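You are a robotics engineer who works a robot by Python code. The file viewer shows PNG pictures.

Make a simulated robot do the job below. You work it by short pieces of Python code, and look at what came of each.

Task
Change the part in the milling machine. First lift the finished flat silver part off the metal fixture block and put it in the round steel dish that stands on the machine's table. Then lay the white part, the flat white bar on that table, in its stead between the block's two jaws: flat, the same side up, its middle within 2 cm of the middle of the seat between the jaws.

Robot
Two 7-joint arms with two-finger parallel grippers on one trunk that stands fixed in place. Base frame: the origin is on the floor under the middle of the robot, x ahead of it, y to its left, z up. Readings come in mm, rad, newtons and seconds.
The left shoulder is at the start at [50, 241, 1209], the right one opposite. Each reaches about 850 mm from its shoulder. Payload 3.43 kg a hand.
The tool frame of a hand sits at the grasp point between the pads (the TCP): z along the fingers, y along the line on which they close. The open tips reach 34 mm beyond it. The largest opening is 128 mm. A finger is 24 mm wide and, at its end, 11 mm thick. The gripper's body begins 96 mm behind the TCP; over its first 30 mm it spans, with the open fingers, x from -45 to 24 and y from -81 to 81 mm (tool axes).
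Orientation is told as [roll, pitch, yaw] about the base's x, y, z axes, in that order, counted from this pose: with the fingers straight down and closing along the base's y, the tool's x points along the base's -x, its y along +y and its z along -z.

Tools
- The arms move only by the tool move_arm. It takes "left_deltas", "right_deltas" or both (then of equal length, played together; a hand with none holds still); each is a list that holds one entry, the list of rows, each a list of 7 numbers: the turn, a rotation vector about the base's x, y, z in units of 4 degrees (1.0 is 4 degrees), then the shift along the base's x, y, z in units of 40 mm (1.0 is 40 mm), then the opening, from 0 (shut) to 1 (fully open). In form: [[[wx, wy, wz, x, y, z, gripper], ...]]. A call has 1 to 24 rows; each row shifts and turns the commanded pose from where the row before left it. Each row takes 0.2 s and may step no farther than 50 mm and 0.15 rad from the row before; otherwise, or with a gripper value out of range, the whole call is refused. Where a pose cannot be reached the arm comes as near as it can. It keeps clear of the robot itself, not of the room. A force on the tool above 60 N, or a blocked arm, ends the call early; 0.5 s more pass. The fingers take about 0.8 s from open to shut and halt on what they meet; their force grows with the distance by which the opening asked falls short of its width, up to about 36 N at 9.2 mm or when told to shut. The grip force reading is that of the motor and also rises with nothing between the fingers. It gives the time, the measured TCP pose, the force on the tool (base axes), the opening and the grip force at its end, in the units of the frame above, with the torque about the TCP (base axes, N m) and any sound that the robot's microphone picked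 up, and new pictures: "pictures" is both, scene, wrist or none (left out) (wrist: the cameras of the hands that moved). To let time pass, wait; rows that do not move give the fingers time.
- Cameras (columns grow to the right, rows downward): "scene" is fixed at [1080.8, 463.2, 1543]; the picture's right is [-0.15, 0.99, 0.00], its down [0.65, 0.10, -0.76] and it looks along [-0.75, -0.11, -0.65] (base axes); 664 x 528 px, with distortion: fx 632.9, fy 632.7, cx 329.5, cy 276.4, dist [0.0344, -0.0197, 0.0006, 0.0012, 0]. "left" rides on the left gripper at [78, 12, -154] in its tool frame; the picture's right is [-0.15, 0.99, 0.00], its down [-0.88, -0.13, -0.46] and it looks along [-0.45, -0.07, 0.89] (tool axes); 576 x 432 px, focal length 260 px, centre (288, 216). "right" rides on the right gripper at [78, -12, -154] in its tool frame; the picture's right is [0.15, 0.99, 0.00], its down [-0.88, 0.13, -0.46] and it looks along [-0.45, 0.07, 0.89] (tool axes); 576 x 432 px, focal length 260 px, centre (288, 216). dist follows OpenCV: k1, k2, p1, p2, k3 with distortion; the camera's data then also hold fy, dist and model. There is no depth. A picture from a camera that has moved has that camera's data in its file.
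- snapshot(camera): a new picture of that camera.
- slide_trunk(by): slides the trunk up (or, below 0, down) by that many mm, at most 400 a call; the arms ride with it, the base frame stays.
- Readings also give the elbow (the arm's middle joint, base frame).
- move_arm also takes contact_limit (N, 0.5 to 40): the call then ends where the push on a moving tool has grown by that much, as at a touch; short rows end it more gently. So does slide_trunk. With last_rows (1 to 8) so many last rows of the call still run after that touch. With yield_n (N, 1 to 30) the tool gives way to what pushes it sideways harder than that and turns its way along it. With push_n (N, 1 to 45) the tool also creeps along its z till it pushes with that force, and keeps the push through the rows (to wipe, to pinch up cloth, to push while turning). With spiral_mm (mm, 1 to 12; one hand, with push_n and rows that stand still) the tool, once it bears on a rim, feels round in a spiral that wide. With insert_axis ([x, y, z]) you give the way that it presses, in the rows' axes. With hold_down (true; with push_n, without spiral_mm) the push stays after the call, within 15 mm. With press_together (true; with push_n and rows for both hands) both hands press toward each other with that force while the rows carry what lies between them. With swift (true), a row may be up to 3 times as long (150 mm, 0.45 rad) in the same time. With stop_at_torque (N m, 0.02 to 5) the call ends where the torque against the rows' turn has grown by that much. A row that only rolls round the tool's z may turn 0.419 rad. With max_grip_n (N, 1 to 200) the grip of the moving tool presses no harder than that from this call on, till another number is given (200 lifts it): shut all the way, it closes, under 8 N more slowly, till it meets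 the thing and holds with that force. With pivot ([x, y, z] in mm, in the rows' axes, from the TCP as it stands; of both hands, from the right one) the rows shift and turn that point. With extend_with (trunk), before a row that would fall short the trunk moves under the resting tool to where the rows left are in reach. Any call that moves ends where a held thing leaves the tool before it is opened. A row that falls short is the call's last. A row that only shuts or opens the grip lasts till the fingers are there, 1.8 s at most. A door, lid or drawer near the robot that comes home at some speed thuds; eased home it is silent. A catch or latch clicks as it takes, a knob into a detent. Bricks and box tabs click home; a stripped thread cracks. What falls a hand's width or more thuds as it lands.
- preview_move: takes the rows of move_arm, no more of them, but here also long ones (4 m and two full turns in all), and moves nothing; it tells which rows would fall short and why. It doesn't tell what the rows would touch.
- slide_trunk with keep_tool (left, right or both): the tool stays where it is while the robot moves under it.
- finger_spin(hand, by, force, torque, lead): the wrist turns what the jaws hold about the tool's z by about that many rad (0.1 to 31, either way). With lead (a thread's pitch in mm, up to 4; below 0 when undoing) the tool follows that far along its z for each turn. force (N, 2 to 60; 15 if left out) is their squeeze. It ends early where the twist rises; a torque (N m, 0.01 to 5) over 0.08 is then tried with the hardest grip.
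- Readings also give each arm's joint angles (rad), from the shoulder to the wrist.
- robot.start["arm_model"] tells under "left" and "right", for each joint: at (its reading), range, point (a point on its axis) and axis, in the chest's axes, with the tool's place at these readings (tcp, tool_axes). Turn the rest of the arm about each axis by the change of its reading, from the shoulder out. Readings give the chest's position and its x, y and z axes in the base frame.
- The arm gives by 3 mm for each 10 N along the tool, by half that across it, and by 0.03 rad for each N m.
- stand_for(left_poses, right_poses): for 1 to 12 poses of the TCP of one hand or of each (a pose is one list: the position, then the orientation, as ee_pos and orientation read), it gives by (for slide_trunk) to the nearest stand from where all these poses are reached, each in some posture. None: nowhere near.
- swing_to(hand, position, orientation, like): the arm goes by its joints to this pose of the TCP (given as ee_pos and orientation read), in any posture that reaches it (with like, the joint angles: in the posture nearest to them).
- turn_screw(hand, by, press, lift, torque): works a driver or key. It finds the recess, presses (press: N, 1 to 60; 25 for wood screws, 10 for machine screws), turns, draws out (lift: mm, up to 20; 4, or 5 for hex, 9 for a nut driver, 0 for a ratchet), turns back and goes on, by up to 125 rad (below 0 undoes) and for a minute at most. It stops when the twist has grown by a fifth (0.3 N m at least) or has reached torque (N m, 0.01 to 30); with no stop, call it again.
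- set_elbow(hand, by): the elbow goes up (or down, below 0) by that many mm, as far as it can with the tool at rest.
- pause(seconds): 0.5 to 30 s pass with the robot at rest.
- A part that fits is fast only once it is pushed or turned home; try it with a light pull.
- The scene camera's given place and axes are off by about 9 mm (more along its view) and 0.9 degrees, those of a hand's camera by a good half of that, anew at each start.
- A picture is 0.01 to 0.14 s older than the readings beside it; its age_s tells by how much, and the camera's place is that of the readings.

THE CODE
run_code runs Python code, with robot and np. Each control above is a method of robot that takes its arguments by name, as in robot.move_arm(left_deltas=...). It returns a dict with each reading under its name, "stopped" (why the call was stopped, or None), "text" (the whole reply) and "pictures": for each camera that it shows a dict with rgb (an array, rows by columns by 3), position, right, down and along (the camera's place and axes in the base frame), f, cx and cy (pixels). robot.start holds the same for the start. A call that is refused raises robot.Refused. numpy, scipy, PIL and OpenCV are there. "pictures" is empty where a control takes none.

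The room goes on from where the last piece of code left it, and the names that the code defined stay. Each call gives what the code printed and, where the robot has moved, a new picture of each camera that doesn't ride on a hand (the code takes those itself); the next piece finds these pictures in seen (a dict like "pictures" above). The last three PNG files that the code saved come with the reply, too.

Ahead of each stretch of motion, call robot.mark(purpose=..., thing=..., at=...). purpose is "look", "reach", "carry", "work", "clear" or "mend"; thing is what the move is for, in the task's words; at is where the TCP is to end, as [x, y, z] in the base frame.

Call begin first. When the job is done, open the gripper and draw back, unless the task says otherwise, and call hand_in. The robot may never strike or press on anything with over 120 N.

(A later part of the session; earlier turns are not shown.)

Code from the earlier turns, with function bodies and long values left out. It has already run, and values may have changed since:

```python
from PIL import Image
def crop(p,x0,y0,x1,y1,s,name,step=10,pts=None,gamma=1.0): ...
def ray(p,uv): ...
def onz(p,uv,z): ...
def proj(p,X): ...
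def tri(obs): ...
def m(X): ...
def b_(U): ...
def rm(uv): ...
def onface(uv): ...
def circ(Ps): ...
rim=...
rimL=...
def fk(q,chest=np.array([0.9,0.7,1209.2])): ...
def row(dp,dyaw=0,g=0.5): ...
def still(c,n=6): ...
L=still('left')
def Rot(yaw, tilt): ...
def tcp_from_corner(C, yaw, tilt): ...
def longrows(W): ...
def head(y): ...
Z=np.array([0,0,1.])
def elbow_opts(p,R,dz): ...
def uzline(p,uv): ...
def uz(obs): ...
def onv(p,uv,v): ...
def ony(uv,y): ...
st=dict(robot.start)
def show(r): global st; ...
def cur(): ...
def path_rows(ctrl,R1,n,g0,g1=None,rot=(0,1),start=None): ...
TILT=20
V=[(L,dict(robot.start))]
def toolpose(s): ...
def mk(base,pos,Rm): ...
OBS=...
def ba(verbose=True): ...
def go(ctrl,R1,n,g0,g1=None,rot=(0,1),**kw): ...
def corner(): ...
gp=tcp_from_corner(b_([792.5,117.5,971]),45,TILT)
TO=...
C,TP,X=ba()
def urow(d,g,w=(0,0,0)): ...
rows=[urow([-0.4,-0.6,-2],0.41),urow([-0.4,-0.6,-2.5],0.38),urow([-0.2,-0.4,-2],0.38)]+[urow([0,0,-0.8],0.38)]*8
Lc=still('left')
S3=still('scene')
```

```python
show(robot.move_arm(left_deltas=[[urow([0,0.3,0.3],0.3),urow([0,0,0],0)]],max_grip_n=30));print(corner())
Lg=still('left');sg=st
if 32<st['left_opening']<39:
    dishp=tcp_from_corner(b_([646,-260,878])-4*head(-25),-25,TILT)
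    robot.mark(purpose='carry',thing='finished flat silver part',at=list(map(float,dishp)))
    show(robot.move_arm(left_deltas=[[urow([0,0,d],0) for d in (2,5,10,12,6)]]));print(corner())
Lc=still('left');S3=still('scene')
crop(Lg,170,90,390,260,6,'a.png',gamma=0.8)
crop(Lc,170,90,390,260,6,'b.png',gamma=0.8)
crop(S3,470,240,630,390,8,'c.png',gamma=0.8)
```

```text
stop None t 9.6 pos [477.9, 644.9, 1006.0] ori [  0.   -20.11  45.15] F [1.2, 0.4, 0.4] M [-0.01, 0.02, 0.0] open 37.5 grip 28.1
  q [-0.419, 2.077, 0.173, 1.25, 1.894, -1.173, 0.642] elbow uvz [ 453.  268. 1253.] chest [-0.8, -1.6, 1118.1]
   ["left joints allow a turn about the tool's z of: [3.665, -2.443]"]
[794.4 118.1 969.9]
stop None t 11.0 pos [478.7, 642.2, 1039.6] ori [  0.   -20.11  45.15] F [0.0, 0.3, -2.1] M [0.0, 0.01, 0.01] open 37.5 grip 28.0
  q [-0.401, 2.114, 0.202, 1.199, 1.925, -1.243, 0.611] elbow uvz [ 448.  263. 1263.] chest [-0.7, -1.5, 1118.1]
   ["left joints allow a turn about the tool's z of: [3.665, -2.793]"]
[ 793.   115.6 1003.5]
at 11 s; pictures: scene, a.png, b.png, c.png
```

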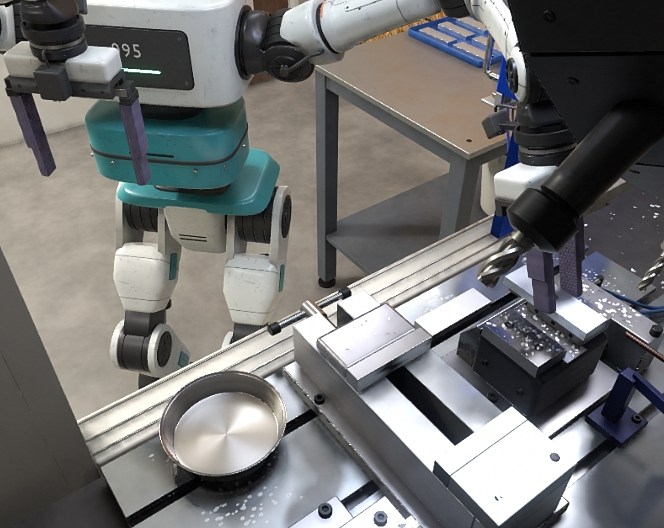

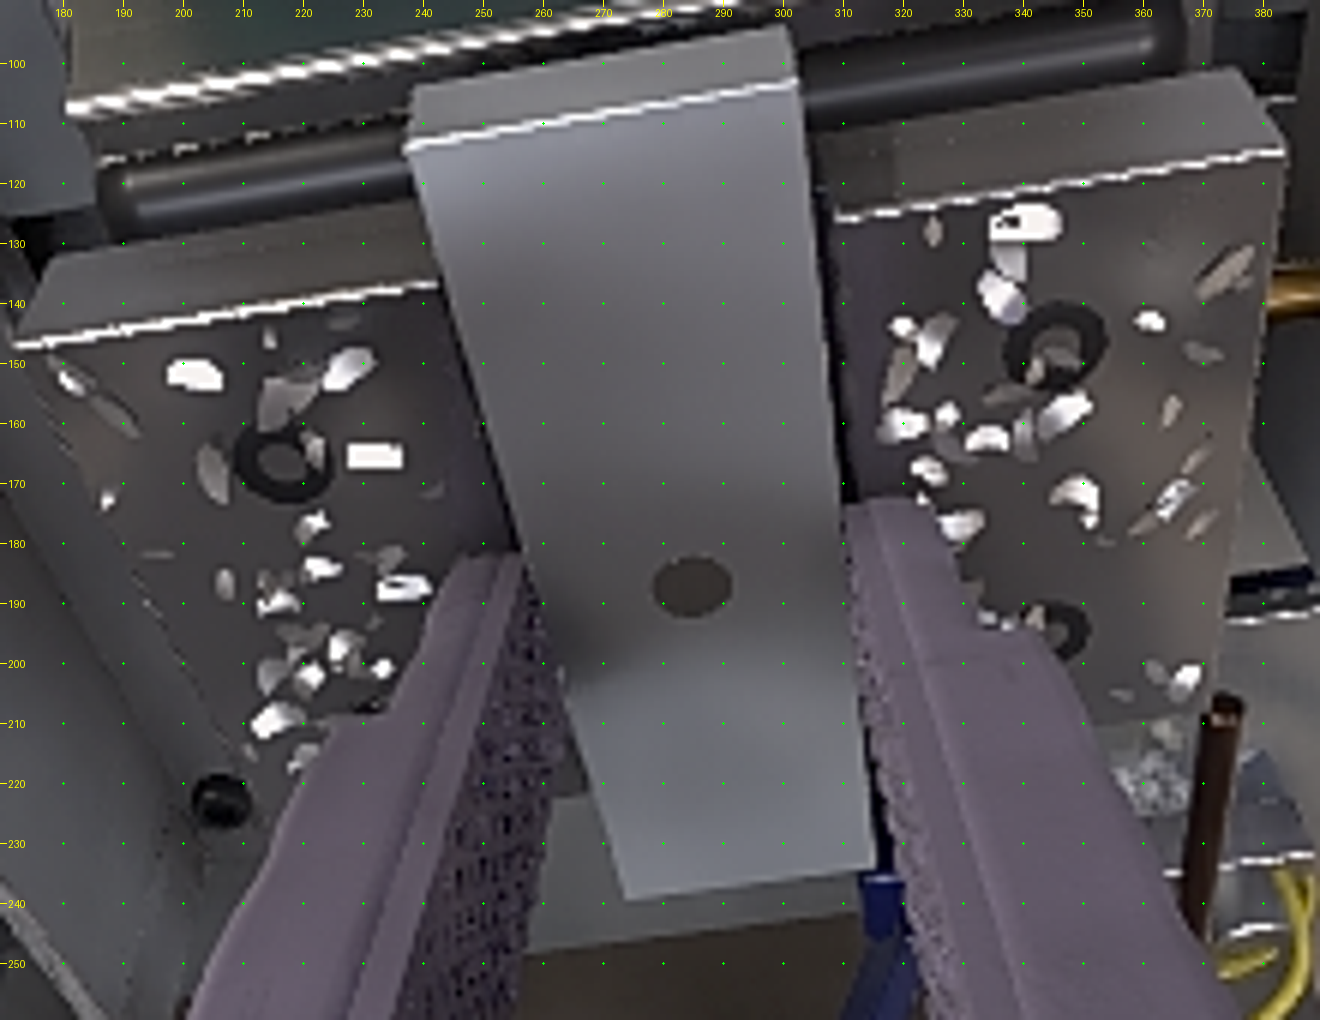

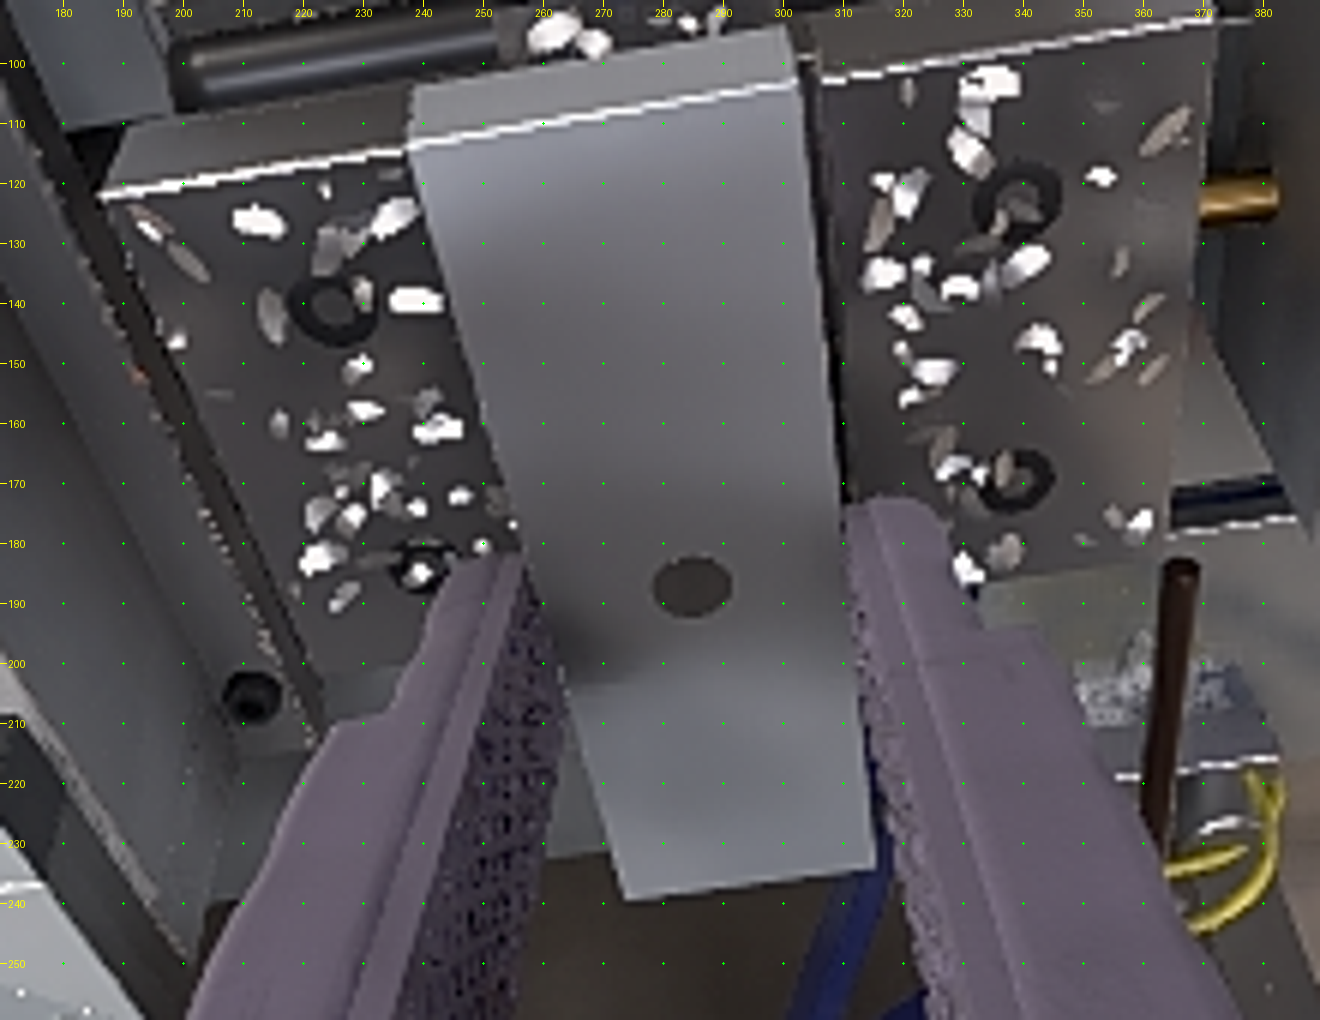

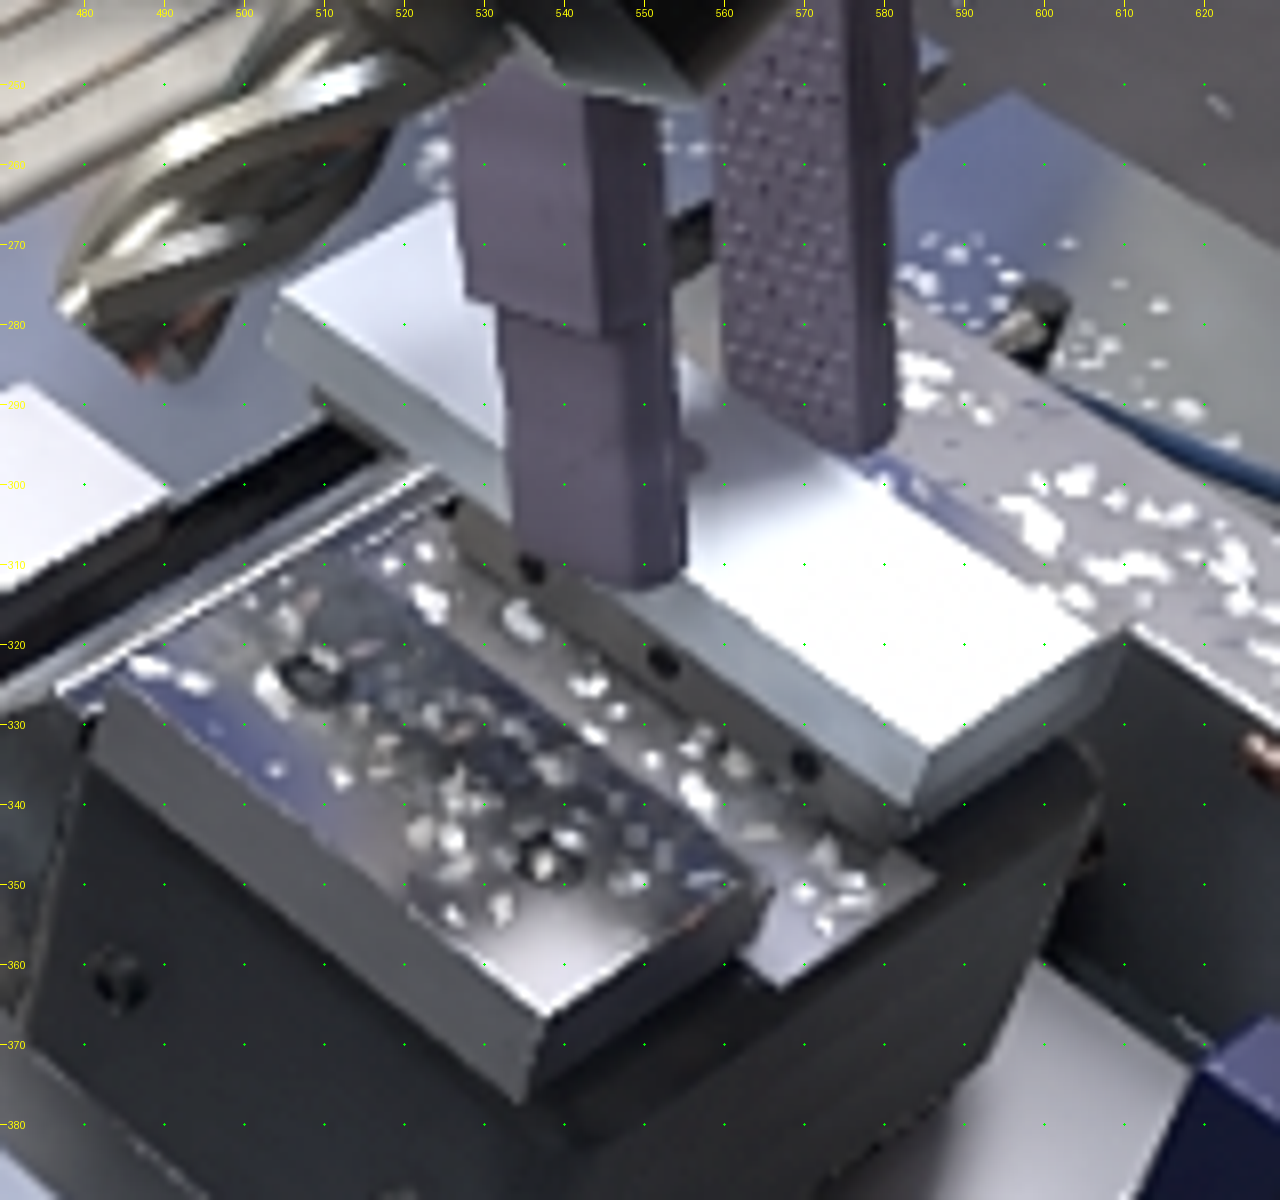

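```python
for z in (895,900,905): print('rim',z,circ([onz(C['S'],p,z) for p in rim])[0],circ([onz(C[0],p,z) for p in rimL])[0])
YD=-25
dh=tcp_from_corner(np.array([638,272,935])-3.5*head(YD),YD,TILT)
p0,_=cur()
mid1=p0+0.25*(dh-p0);mid1[2]=p0[2]+12
mid2=p0+0.9*(dh-p0);mid2[2]=p0[2]+8
rows,Ps=path_rows([mid1,mid2,dh],Rot(YD,TILT),18,0,rot=(0,0.85))
print(np.array([m(p) for p in Ps]).round())
pv=robot.preview_move(left_deltas=[rows+[[0,0,0,0.15,0,-70/40,0]]])['text'];print(pv)
if pv.startswith('every'):
    go([mid1,mid2,dh],Rot(YD,TILT),18,0,rot=(0,0.85))
    V.append((still('left'),st)); S4=still('scene')
    Image.fromarray(V[-1][0]['rgb']).resize((1152,864),Image.LANCZOS).save('a.png')
    crop(S4,140,320,310,490,7,'b.png',gamma=0.9)
    crop(S4,470,260,630,390,8,'c.png',gamma=0.8)
```

```text
rim 895 [636.255 271.291  75.389] [640.936 271.254  76.496]
rim 900 [639.704 272.824  74.792] [637.161 272.302  75.723]
rim 905 [643.153 274.356  74.195] [633.385 273.35   74.95 ]
[[ 793.  116. 1040.]
 [ 789.  108. 1041.]
 [ 784.   95. 1042.]
 [ 777.   77. 1044.]
 [ 769.   56. 1046.]
 [ 759.   32. 1047.]
 [ 748.    6. 1049.]
 [ 737.  -22. 1049.]
 [ 725.  -52. 1050.]
 [ 712.  -82. 1050.]
 [ 700. -112. 1049.]
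 [ 688. -142. 1046.]
 [ 677. -169. 1040.]
 [ 667. -194. 1030.]
 [ 658. -216. 1018.]
 [ 652. -232. 1004.]
 [ 647. -244.  990.]
 [ 644. -251.  979.]
 [ 642. -255.  971.]]
every row is in reach
stop None t 15.0 pos [633.1, 273.9, 971.6] ori [  0.06 -20.   -25.1 ] F [-0.4, -0.1, -2.2] M [0.03, -0.02, 0.03] open 37.5 grip 28.1
  q [-0.995, 2.552, 0.763, 1.237, 2.203, -0.993, -0.066] elbow uvz [ 483.   87. 1252.] chest [-0.6, -1.5, 1118.1]
   ["left joints allow a turn about the tool's z of: [2.967, -2.967]"]
  corner uvz [ 641.5 -254.3  935.5]
at 15 s; pictures: scene, a.png, b.png, c.png
```

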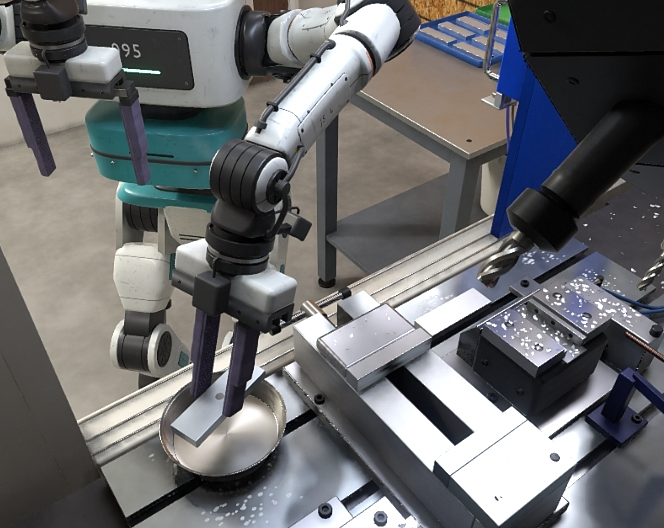

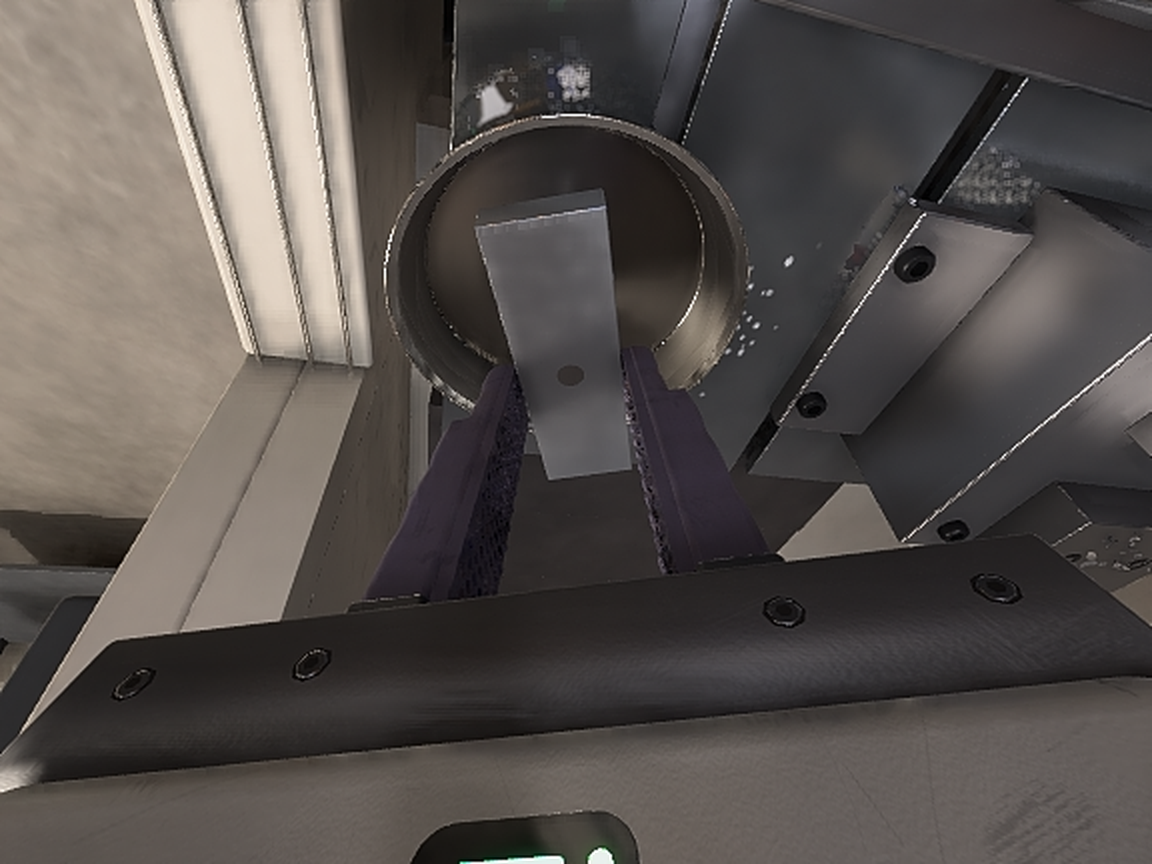

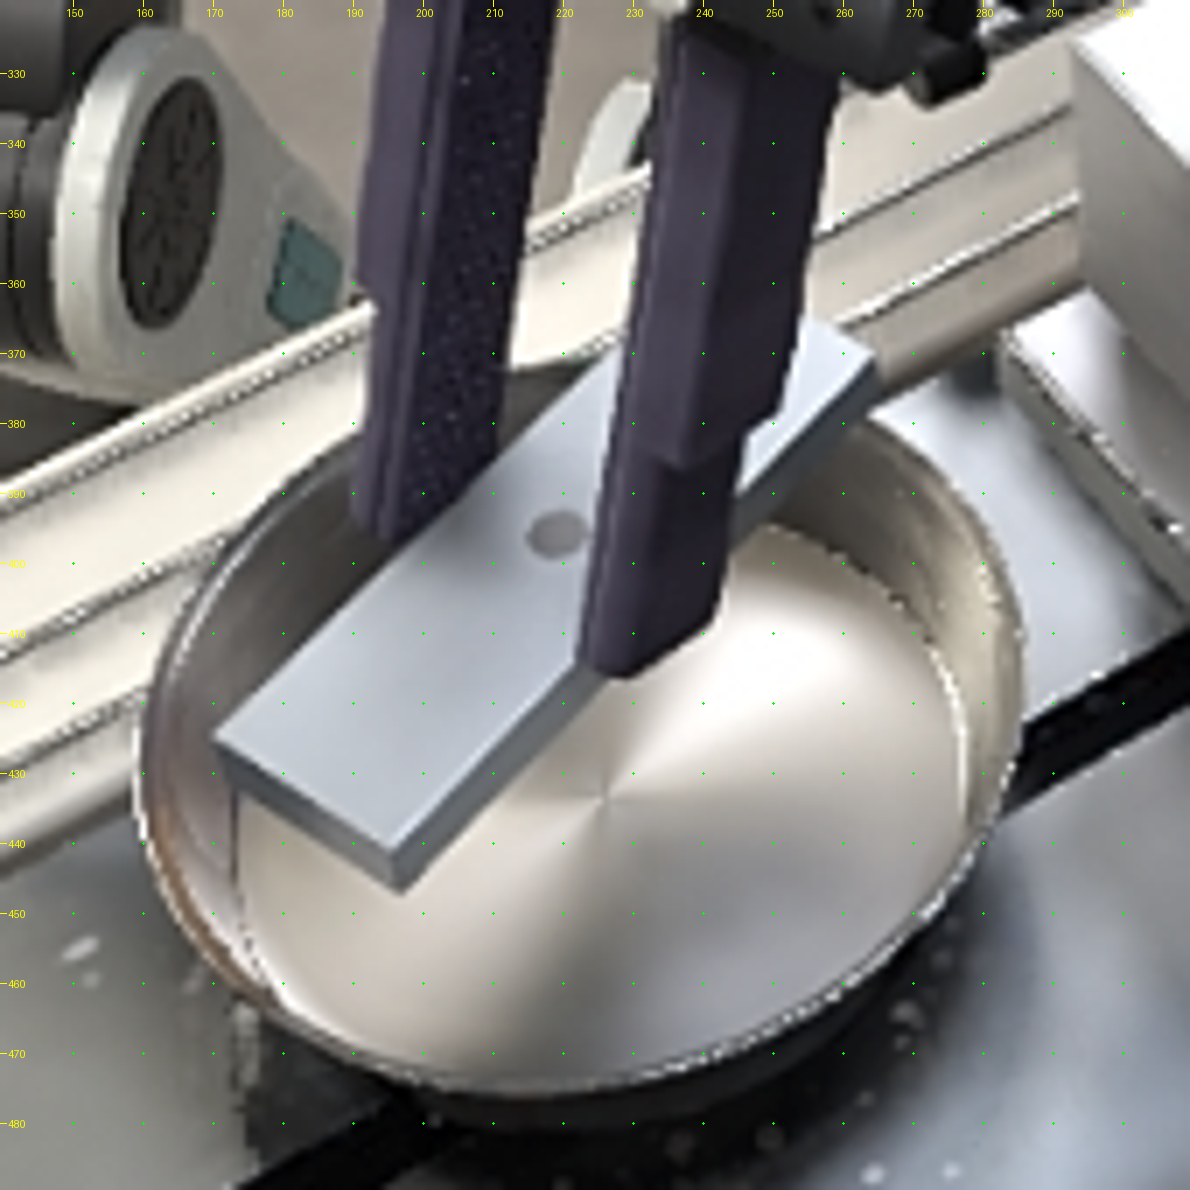

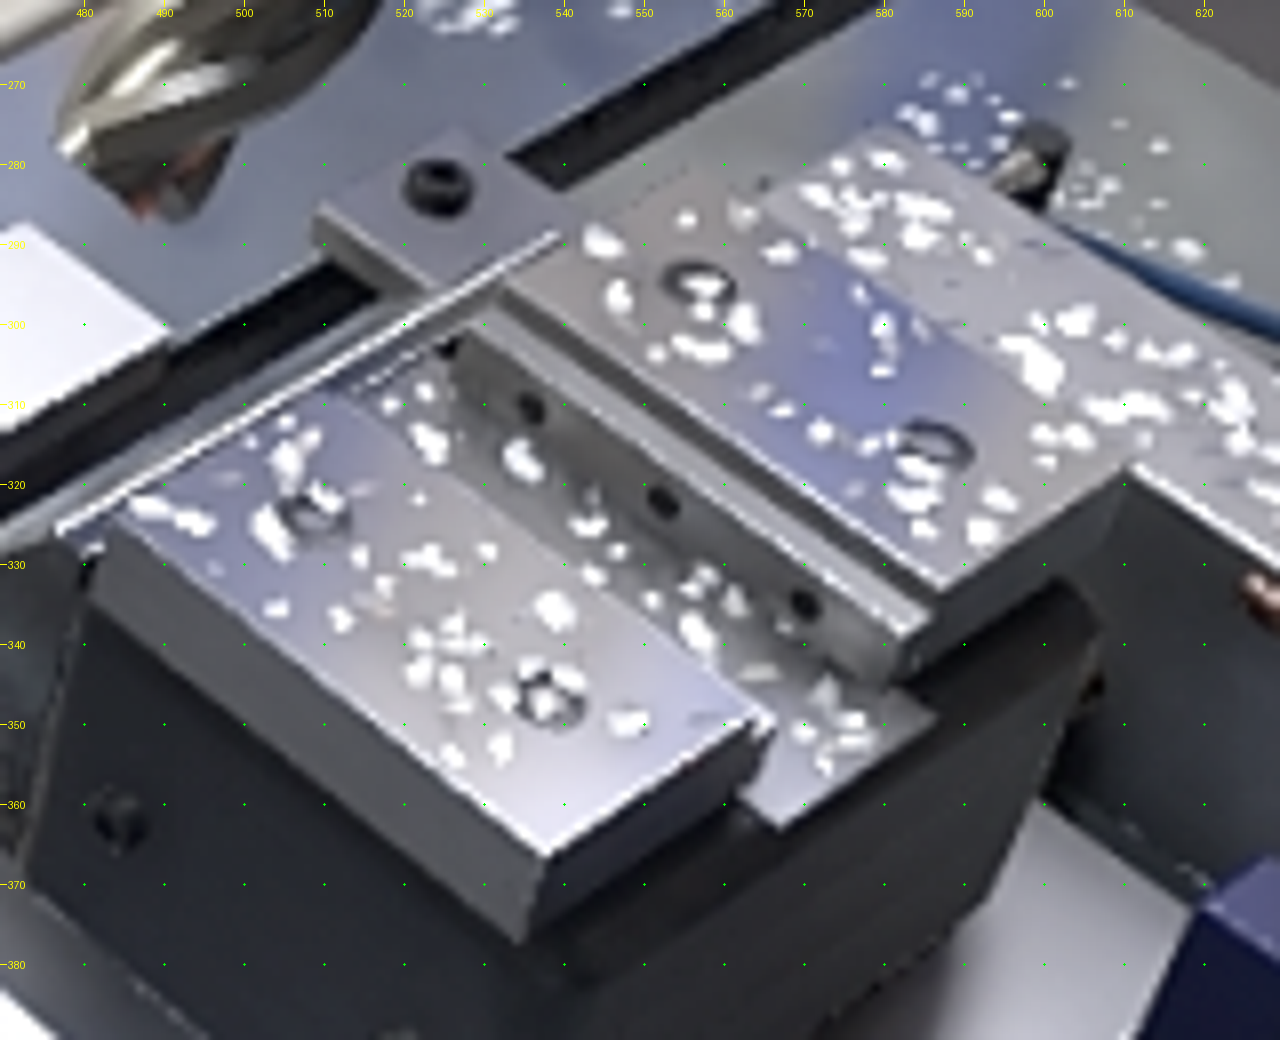

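```python
L4=V[4][0]
crop(L4,180,45,390,215,6,'a.png',gamma=0.7)
# held part in the tool frame
tg,Rg=toolpose(sg)
nz=Rg.T@Z
def ontool(uv,h):
    o,d=ray(C['tool'],uv); c=np.array([12,0,34.])
    return o+d*((c-o)@nz+h)/(d@nz)
HP={k:ontool(uv,6.0) for k,uv in {'NL':(302.3,102.7),'NR':(236.7,114.2),'FL':(315.3,233.7),'FR':(273.7,239.3),'hole':(284.8,187.2)}.items()}
print(HP,np.linalg.norm(HP['NL']-HP['FL']),np.linalg.norm(HP['NL']-HP['NR']))
TO+=[('S',4,HP['hole'],(218.9,396)),('S',4,HP['NL'],(264.7,370.3)),('S',4,HP['FL'],(195.7,441)),('S',4,HP['FR'],(170,424.7))]
C,TP,X=ba()
```

```text
{'NL': array([61.621, 19.015,  9.441]), 'NR': array([ 61.307, -18.802,   9.556]), 'FL': array([-50.096,  18.704,  50.348]), 'FR': array([-50.217, -19.16 ,  50.392]), 'hole': array([ 5.557,  0.025, 29.97 ])} 118.97084693358183 37.81876423222546
cost 52.81376010494767 cam [ -2.748   0.349   3.987  -0.001  -0.      0.006 -10.847   1.907 -17.138
  -0.007   0.001  -0.005]
fNL [737.6 136.9 976.9] [0.4, 0.1, 0.7, 0.2, 0.3]
fNR [737.8  99.4 976.8] [0.5, 0.6, 0.4, 0.1, 0.1]
fFL [857.1 136.9 976.2] [0.3, 0.3, 0.1, 0.2, 0.3]
fFR [857.   99.  975.6] [0.5, 0.5, 0.0, 0.1]
hole [797.  118.  976.6] [0.1, 0.2, 0.2, 0.1, 0.1]
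fNLb [737.3 137.2 964.7] [0.5, 0.3, 0.1]
fNRb [737.4  99.2 964.7] [0.1, 0.5, 0.5, 0.2, 0.2]
Lb1 [774.9 162.9 970.9] [0.1, 0.6, 0.1, 0.3, 0.3]
Lb2 [820. 163. 970.] [0.3, 0.2, 0.2, 0.4]
Rb1 [774.4  73.7 971. ] [0.1, 0.2, 0.1]
Rb2 [820.1  73.3 969.7] [0.0, 0.0]
LjNo [755.6 186.  970.5] [0.5, 1.1, 0.2, 0.2]
LjNi [755.9 139.2 969.8] [0.3, 0.2, 0.5, 0.2]
LjFo [839.6 187.3 967.6] [0.9, 1.7, 0.4]
RjNo [756.1  49.2 969.2] [0.3, 0.1, 0.1]
RjNi [755.7  96.8 970.2] [1.8, 0.3, 0.3]
RjFi [839.7  96.3 969.4] [0.1, 0.3, 0.3]
RjFo [839.1  47.8 970.4] [1.1, 0.5]
barA [634.6 175.6 874. ] [0.1, 0.4, 0.5]
barB [671.6 175.7 874.1] [0.1, 0.3, 0.3]
barC [634.3  57.2 873.6] [0.1, 0.2, 0.4]
barD [671.6  56.8 873.3] [0.2, 0.1]
dish [ 645.5 -259.1  872.9] [0.1, 0.3]
viseK [559.3 -13.2 908.5] [0.1, 0.2]
viseK2 [ 558.9 -133.9  907.5] [0.0, 0.0]
viseC [ 600.  -128.5  944.5] [0.1, 0.1]
viseC2 [600.1 -58.4 943.5] [0.1, 0.2]
viseC3 [599.7 -13.7 945.3] [0.1, 0.1]
viseJ [734.2 -16.5 968.2] [0.2, 0.5, 0.5, 0.6]
viseF [859.2 -15.8 967.2] [0.5, 1.9, 0.3]
[-1.   0.2 -0.5  0.3  0.1 -0.2  0.6 -0.4 -0.8  0.5  1.  -0.   0.4  0.2
 -0.7 -0.1 -0.5  0.2  0.3 -0.3 -1.1 -0.5 -0.1  0.4  0.5 -0.1  0.4  0.3
  0.  -0.1 -0.1 -0.1  0.  -0.2]
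at 15 s; pictures: a.png
```

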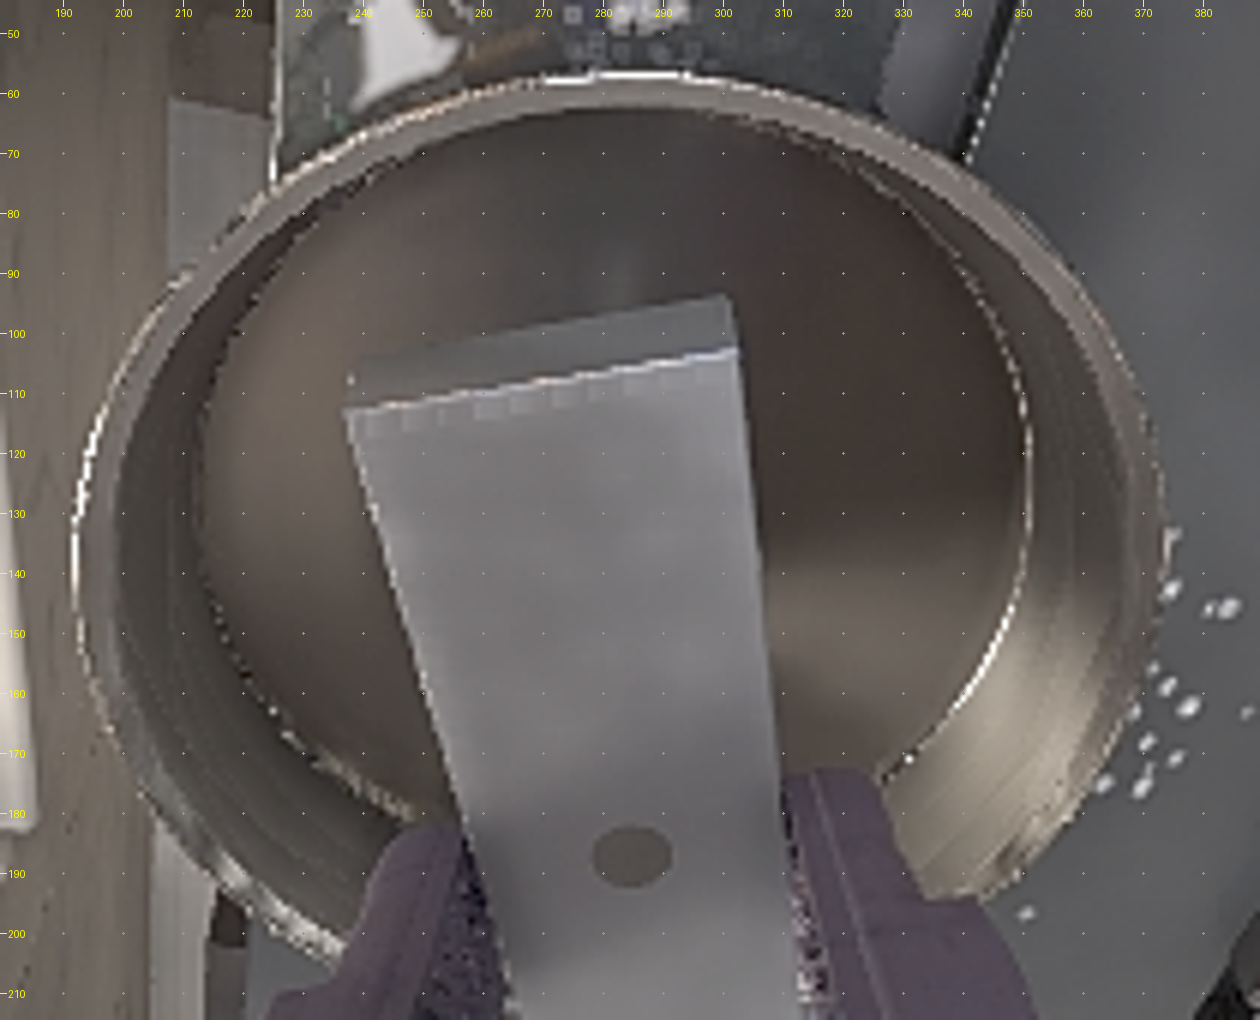

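```python
flo4=[(240,75),(227,85),(217,101),(212,124),(216,147),(225,163),(238,174.5),(331,171),(340,161),(348,145),(351,125),(349,108),(340,90),(327,77),(315,69)]
floS=[(173.3,435),(174.5,427),(180,414),(192,403),(210,394.5),(230,391.5),(250,394.5),(267,404.5),(275,417),(277.3,428),(173.7,447),(177,458)]
rim4=[(191.5,135),(195,113),(207,93),(225,74.5),(250,62),(283,56),(315,60),(340,72),(361,94),(372,118),(374,140),(367,165),(347,191),(230,203),(212,191),(197,166)]
for z in (864,868,872,876): print('floor',z,*circ([onz(C['S'],p,z) for p in floS]),*circ([onz(C[4],p,z) for p in flo4]),onz(C['S'],(226,433.5),z))
for z in (894,898,902): print('rim',z,*circ([onz(C['S'],p,z) for p in rim]),*circ([onz(C[4],p,z) for p in rim4]))
print('part centre',TP[4][0]+TP[4][1]@HP['hole'])
```

```text
floor 864 [631.755 268.596  63.962] 2.048109668808955 [642.684 270.444  65.092] 1.3222087764000463 [633.746 270.451 864.   ]
floor 868 [634.403 269.784  63.576] 2.0357318017948245 [640.66  271.611  63.925] 1.2985080212185665 [636.382 271.627 868.   ]
floor 872 [637.052 270.972  63.189] 2.0233539347424028 [638.635 272.777  62.758] 1.2748072651847124 [639.019 272.804 872.   ]
floor 876 [639.7   272.159  62.803] 2.010976065631091 [636.611 273.944  61.591] 1.251106509088764 [641.655 273.98  876.   ]
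rim 894 [633.875 270.882  75.504] 0.8809223537963078 [642.859 269.821  77.567] 1.5673786594996102
rim 898 [636.635 272.112  75.026] 0.8753456770512713 [640.516 271.182  75.961] 1.5349194368141212
rim 902 [639.396 273.341  74.548] 0.8697690002248635 [638.174 272.543  74.355] 1.502460211614192
part centre [637.439 271.791 941.784]
at 15 s; pictures: none, as the robot has not moved
```

```python
for cam_,pts in ((C['S'],floS),(C[4],flo4)):
    q=np.array([onz(cam_,p,872.5)[:2] for p in pts])-[638.7,272.7]
    print([(int(np.degrees(np.arctan2(a[1],a[0]))),round(float(np.linalg.norm(a)),1)) for a in q])
def brow(d,g,w=(0,0,0)): return [*[float(x)/4 for x in w],*map(float,np.array(d)/40),float(g)]
# part bottom now at 929.8; go to 882 briskly
rows=[brow([0.4,0.3,-5],0),brow([0.5,0.3,-12],0),brow([0.4,0.3,-15],0),brow([0,0,-11],0),brow([0,0,-5],0)]
print(robot.preview_move(left_deltas=[rows+[brow([0,0,-20],0)]])['text'])
show(robot.move_arm(left_deltas=[rows]));print(corner())
V.append((still('left'),st)); S5=still('scene')
crop(V[-1][0],160,70,410,270,5,'a.png',gamma=0.7)
crop(S5,140,340,310,500,7,'b.png',gamma=0.9)
```

```text
[(-78, 63.5), (-88, 64.7), (-105, 67.0), (-123, 66.3), (-145, 64.8), (-168, 63.5), (166, 63.2), (141, 63.4), (120, 62.8), (105, 62.5), (-62, 62.9), (-48, 63.4)]
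[(177, 62.8), (-171, 63.7), (-156, 63.4), (-137, 62.9), (-116, 62.5), (-99, 62.3), (-82, 61.1), (18, 63.1), (31, 63.2), (48, 62.7), (66, 62.2), (81, 62.7), (98, 62.6), (112, 62.4), (122, 62.7)]
every row is in reach
stop None t 16.4 pos [636.9, 275.9, 923.3] ori [  0.06 -20.   -25.1 ] F [-0.1, 1.0, -0.8] M [0.03, 0.04, -0.02] open 37.5 grip 28.1
  q [-1.08, 2.548, 0.747, 1.25, 2.171, -0.895, -0.061] elbow uvz [ 489.   79. 1231.] chest [-0.6, -1.6, 1118.1]
   ["left joints allow a turn about the tool's z of: [2.967, -2.967]"]
[ 645.6 -255.6  887.2]
at 16 s; pictures: scene, a.png, b.png
```

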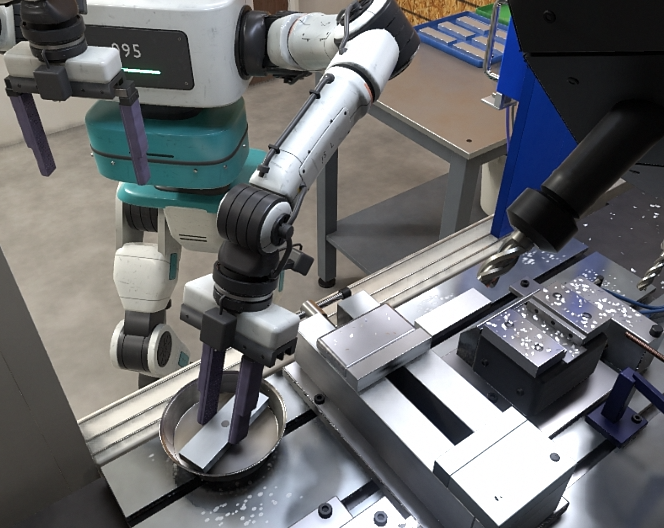

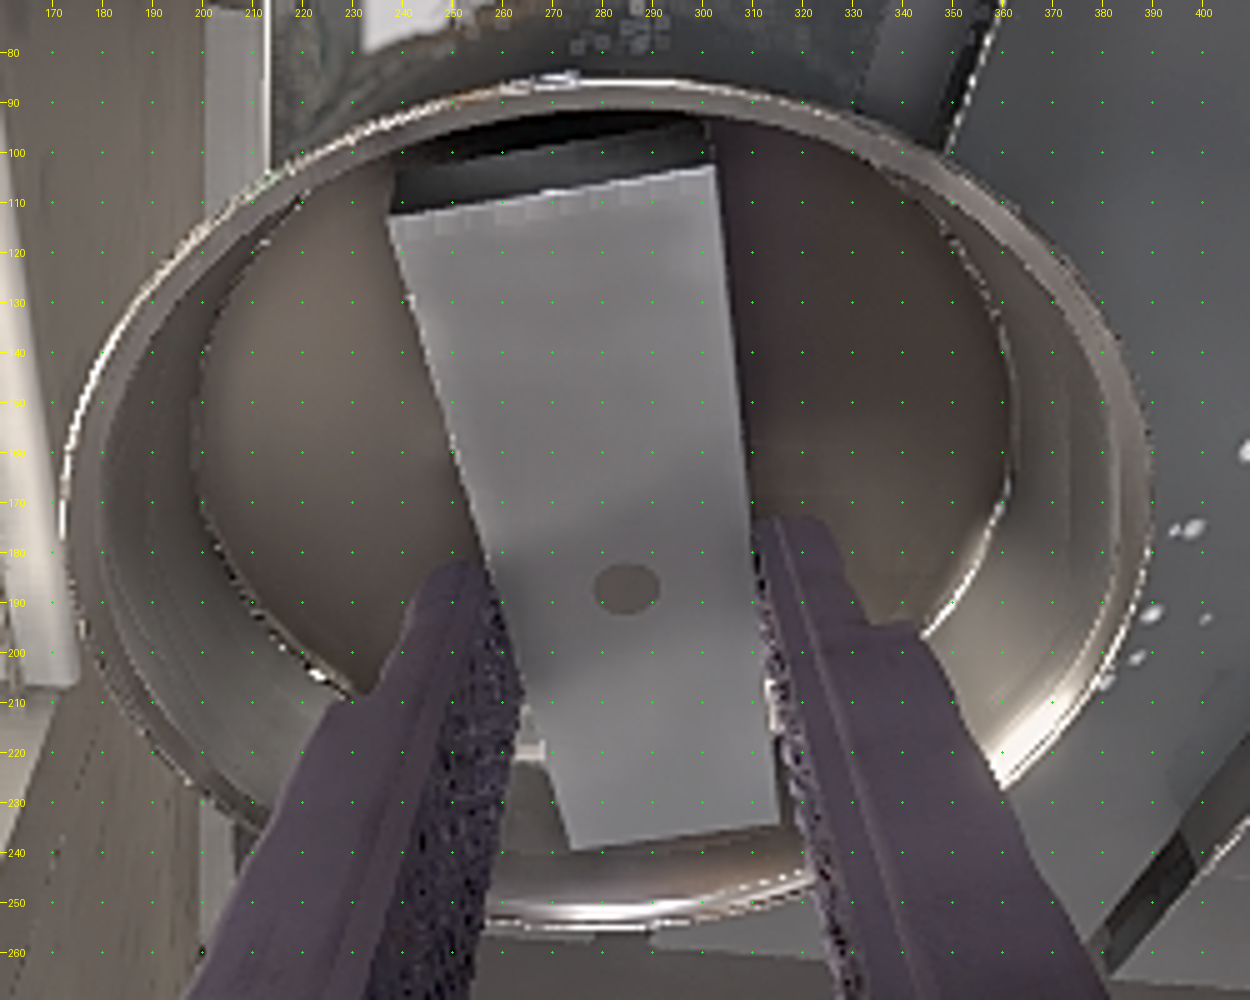

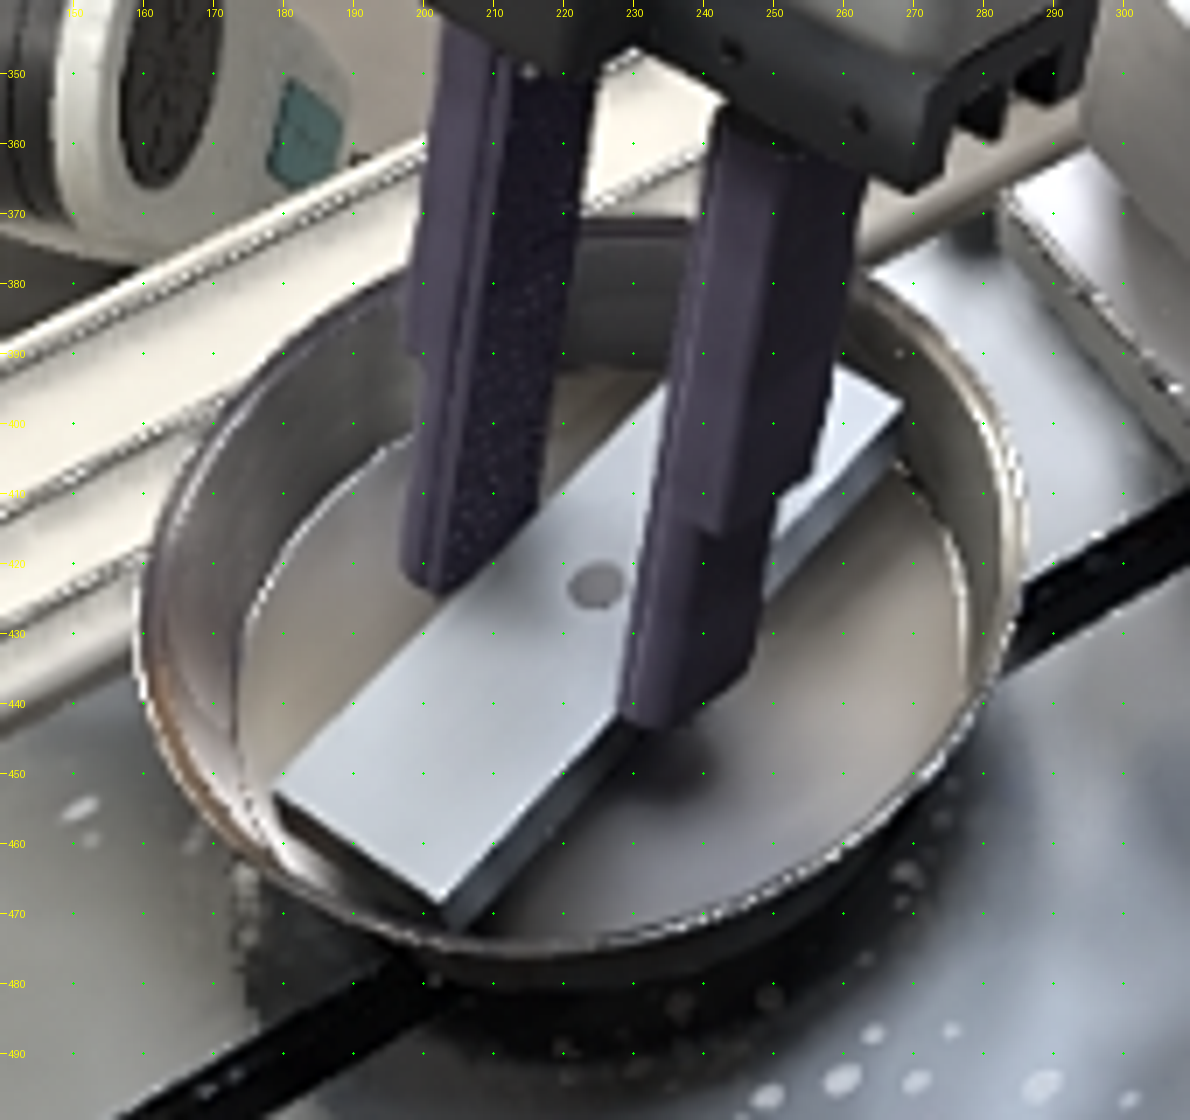

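```python
rim5=[(171.5,170),(175,150),(188,126),(210,106),(240,91.5),(283,85),(320,89),(350,102),(372,123),(386,150),(390,175),(383,201),(360,227),(322,247),(283,256),(260,255),(198,228),(178,200)]
flo5=[(219,110),(212,118),(201,139),(198,158),(203,178),(212,194),(224,205),(345,196),(354,184),(361,167),(362,148),(357,129),(348,114)]
t5,R5=toolpose(st); c5=mk(L,t5+R5@C['tool']['position'],R5@np.array([C['tool'][k] for k in ('right','down','along')]).T)
pc=t5+R5@HP['hole']
print(pc,circ([onz(c5,p,901) for p in rim5]),circ([onz(c5,p,872.5) for p in flo5]))
print('scene says part at',onz(C['S'],(224.6,423.3),pc[2]))
e=0.5*(circ([onz(c5,p,901) for p in rim5])[0][:2]+circ([onz(c5,p,872.5) for p in flo5])[0][:2])-pc[:2]
e=0.5*(e+np.array([638.7,272.7])-onz(C['S'],(224.6,423.3),pc[2])[:2]);print(e)
e=np.clip(e,-2,2)
rows=[brow([e[0]/2,e[1]/2,-2.5],0),brow([e[0]/2,e[1]/2,-2.5],0)]+[brow([0,0,-1],0)]*14
show(robot.move_arm(left_deltas=[rows],contact_limit=3));print(corner())
Lc=still('left'); S5=still('scene')
crop(Lc,160,70,410,270,5,'a.png',gamma=0.7)
crop(S5,140,340,310,500,7,'b.png',gamma=0.9)
```

```text
[641.475 273.818 893.237] (array([641.262, 271.868,  75.027]), np.float64(1.6373835941938921)) (array([640.695, 272.75 ,  63.041]), np.float64(0.27192198585373006))
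scene says part at [639.35  273.414 893.237]
[-0.573 -1.111]
stop stopped in row 3 (left hand): the force on the tool changed by as much as was asked; the commanded pose now lies on the row's line, as far along as the tool got t 17.5 pos [635.8, 275.0, 920.9] ori [  0.   -20.11 -25.04] F [3.5, 0.4, 0.1] M [-0.01, 0.05, -0.01] open 37.5 grip 27.8
  q [-1.07, 2.557, 0.721, 1.258, 2.19, -0.876, -0.063] elbow uvz [ 488.   79. 1232.] chest [-0.6, -1.6, 1118.5]
   ["left joints allow a turn about the tool's z of: [2.967, -2.967]", "stopped in row 3 (left hand): the force on the tool changed by as much as was asked; the commanded pose now lies on the row's line, as far along as the tool got"]
[ 644.2 -255.5  884.8]
at 17 s; pictures: scene, a.png, b.png
```

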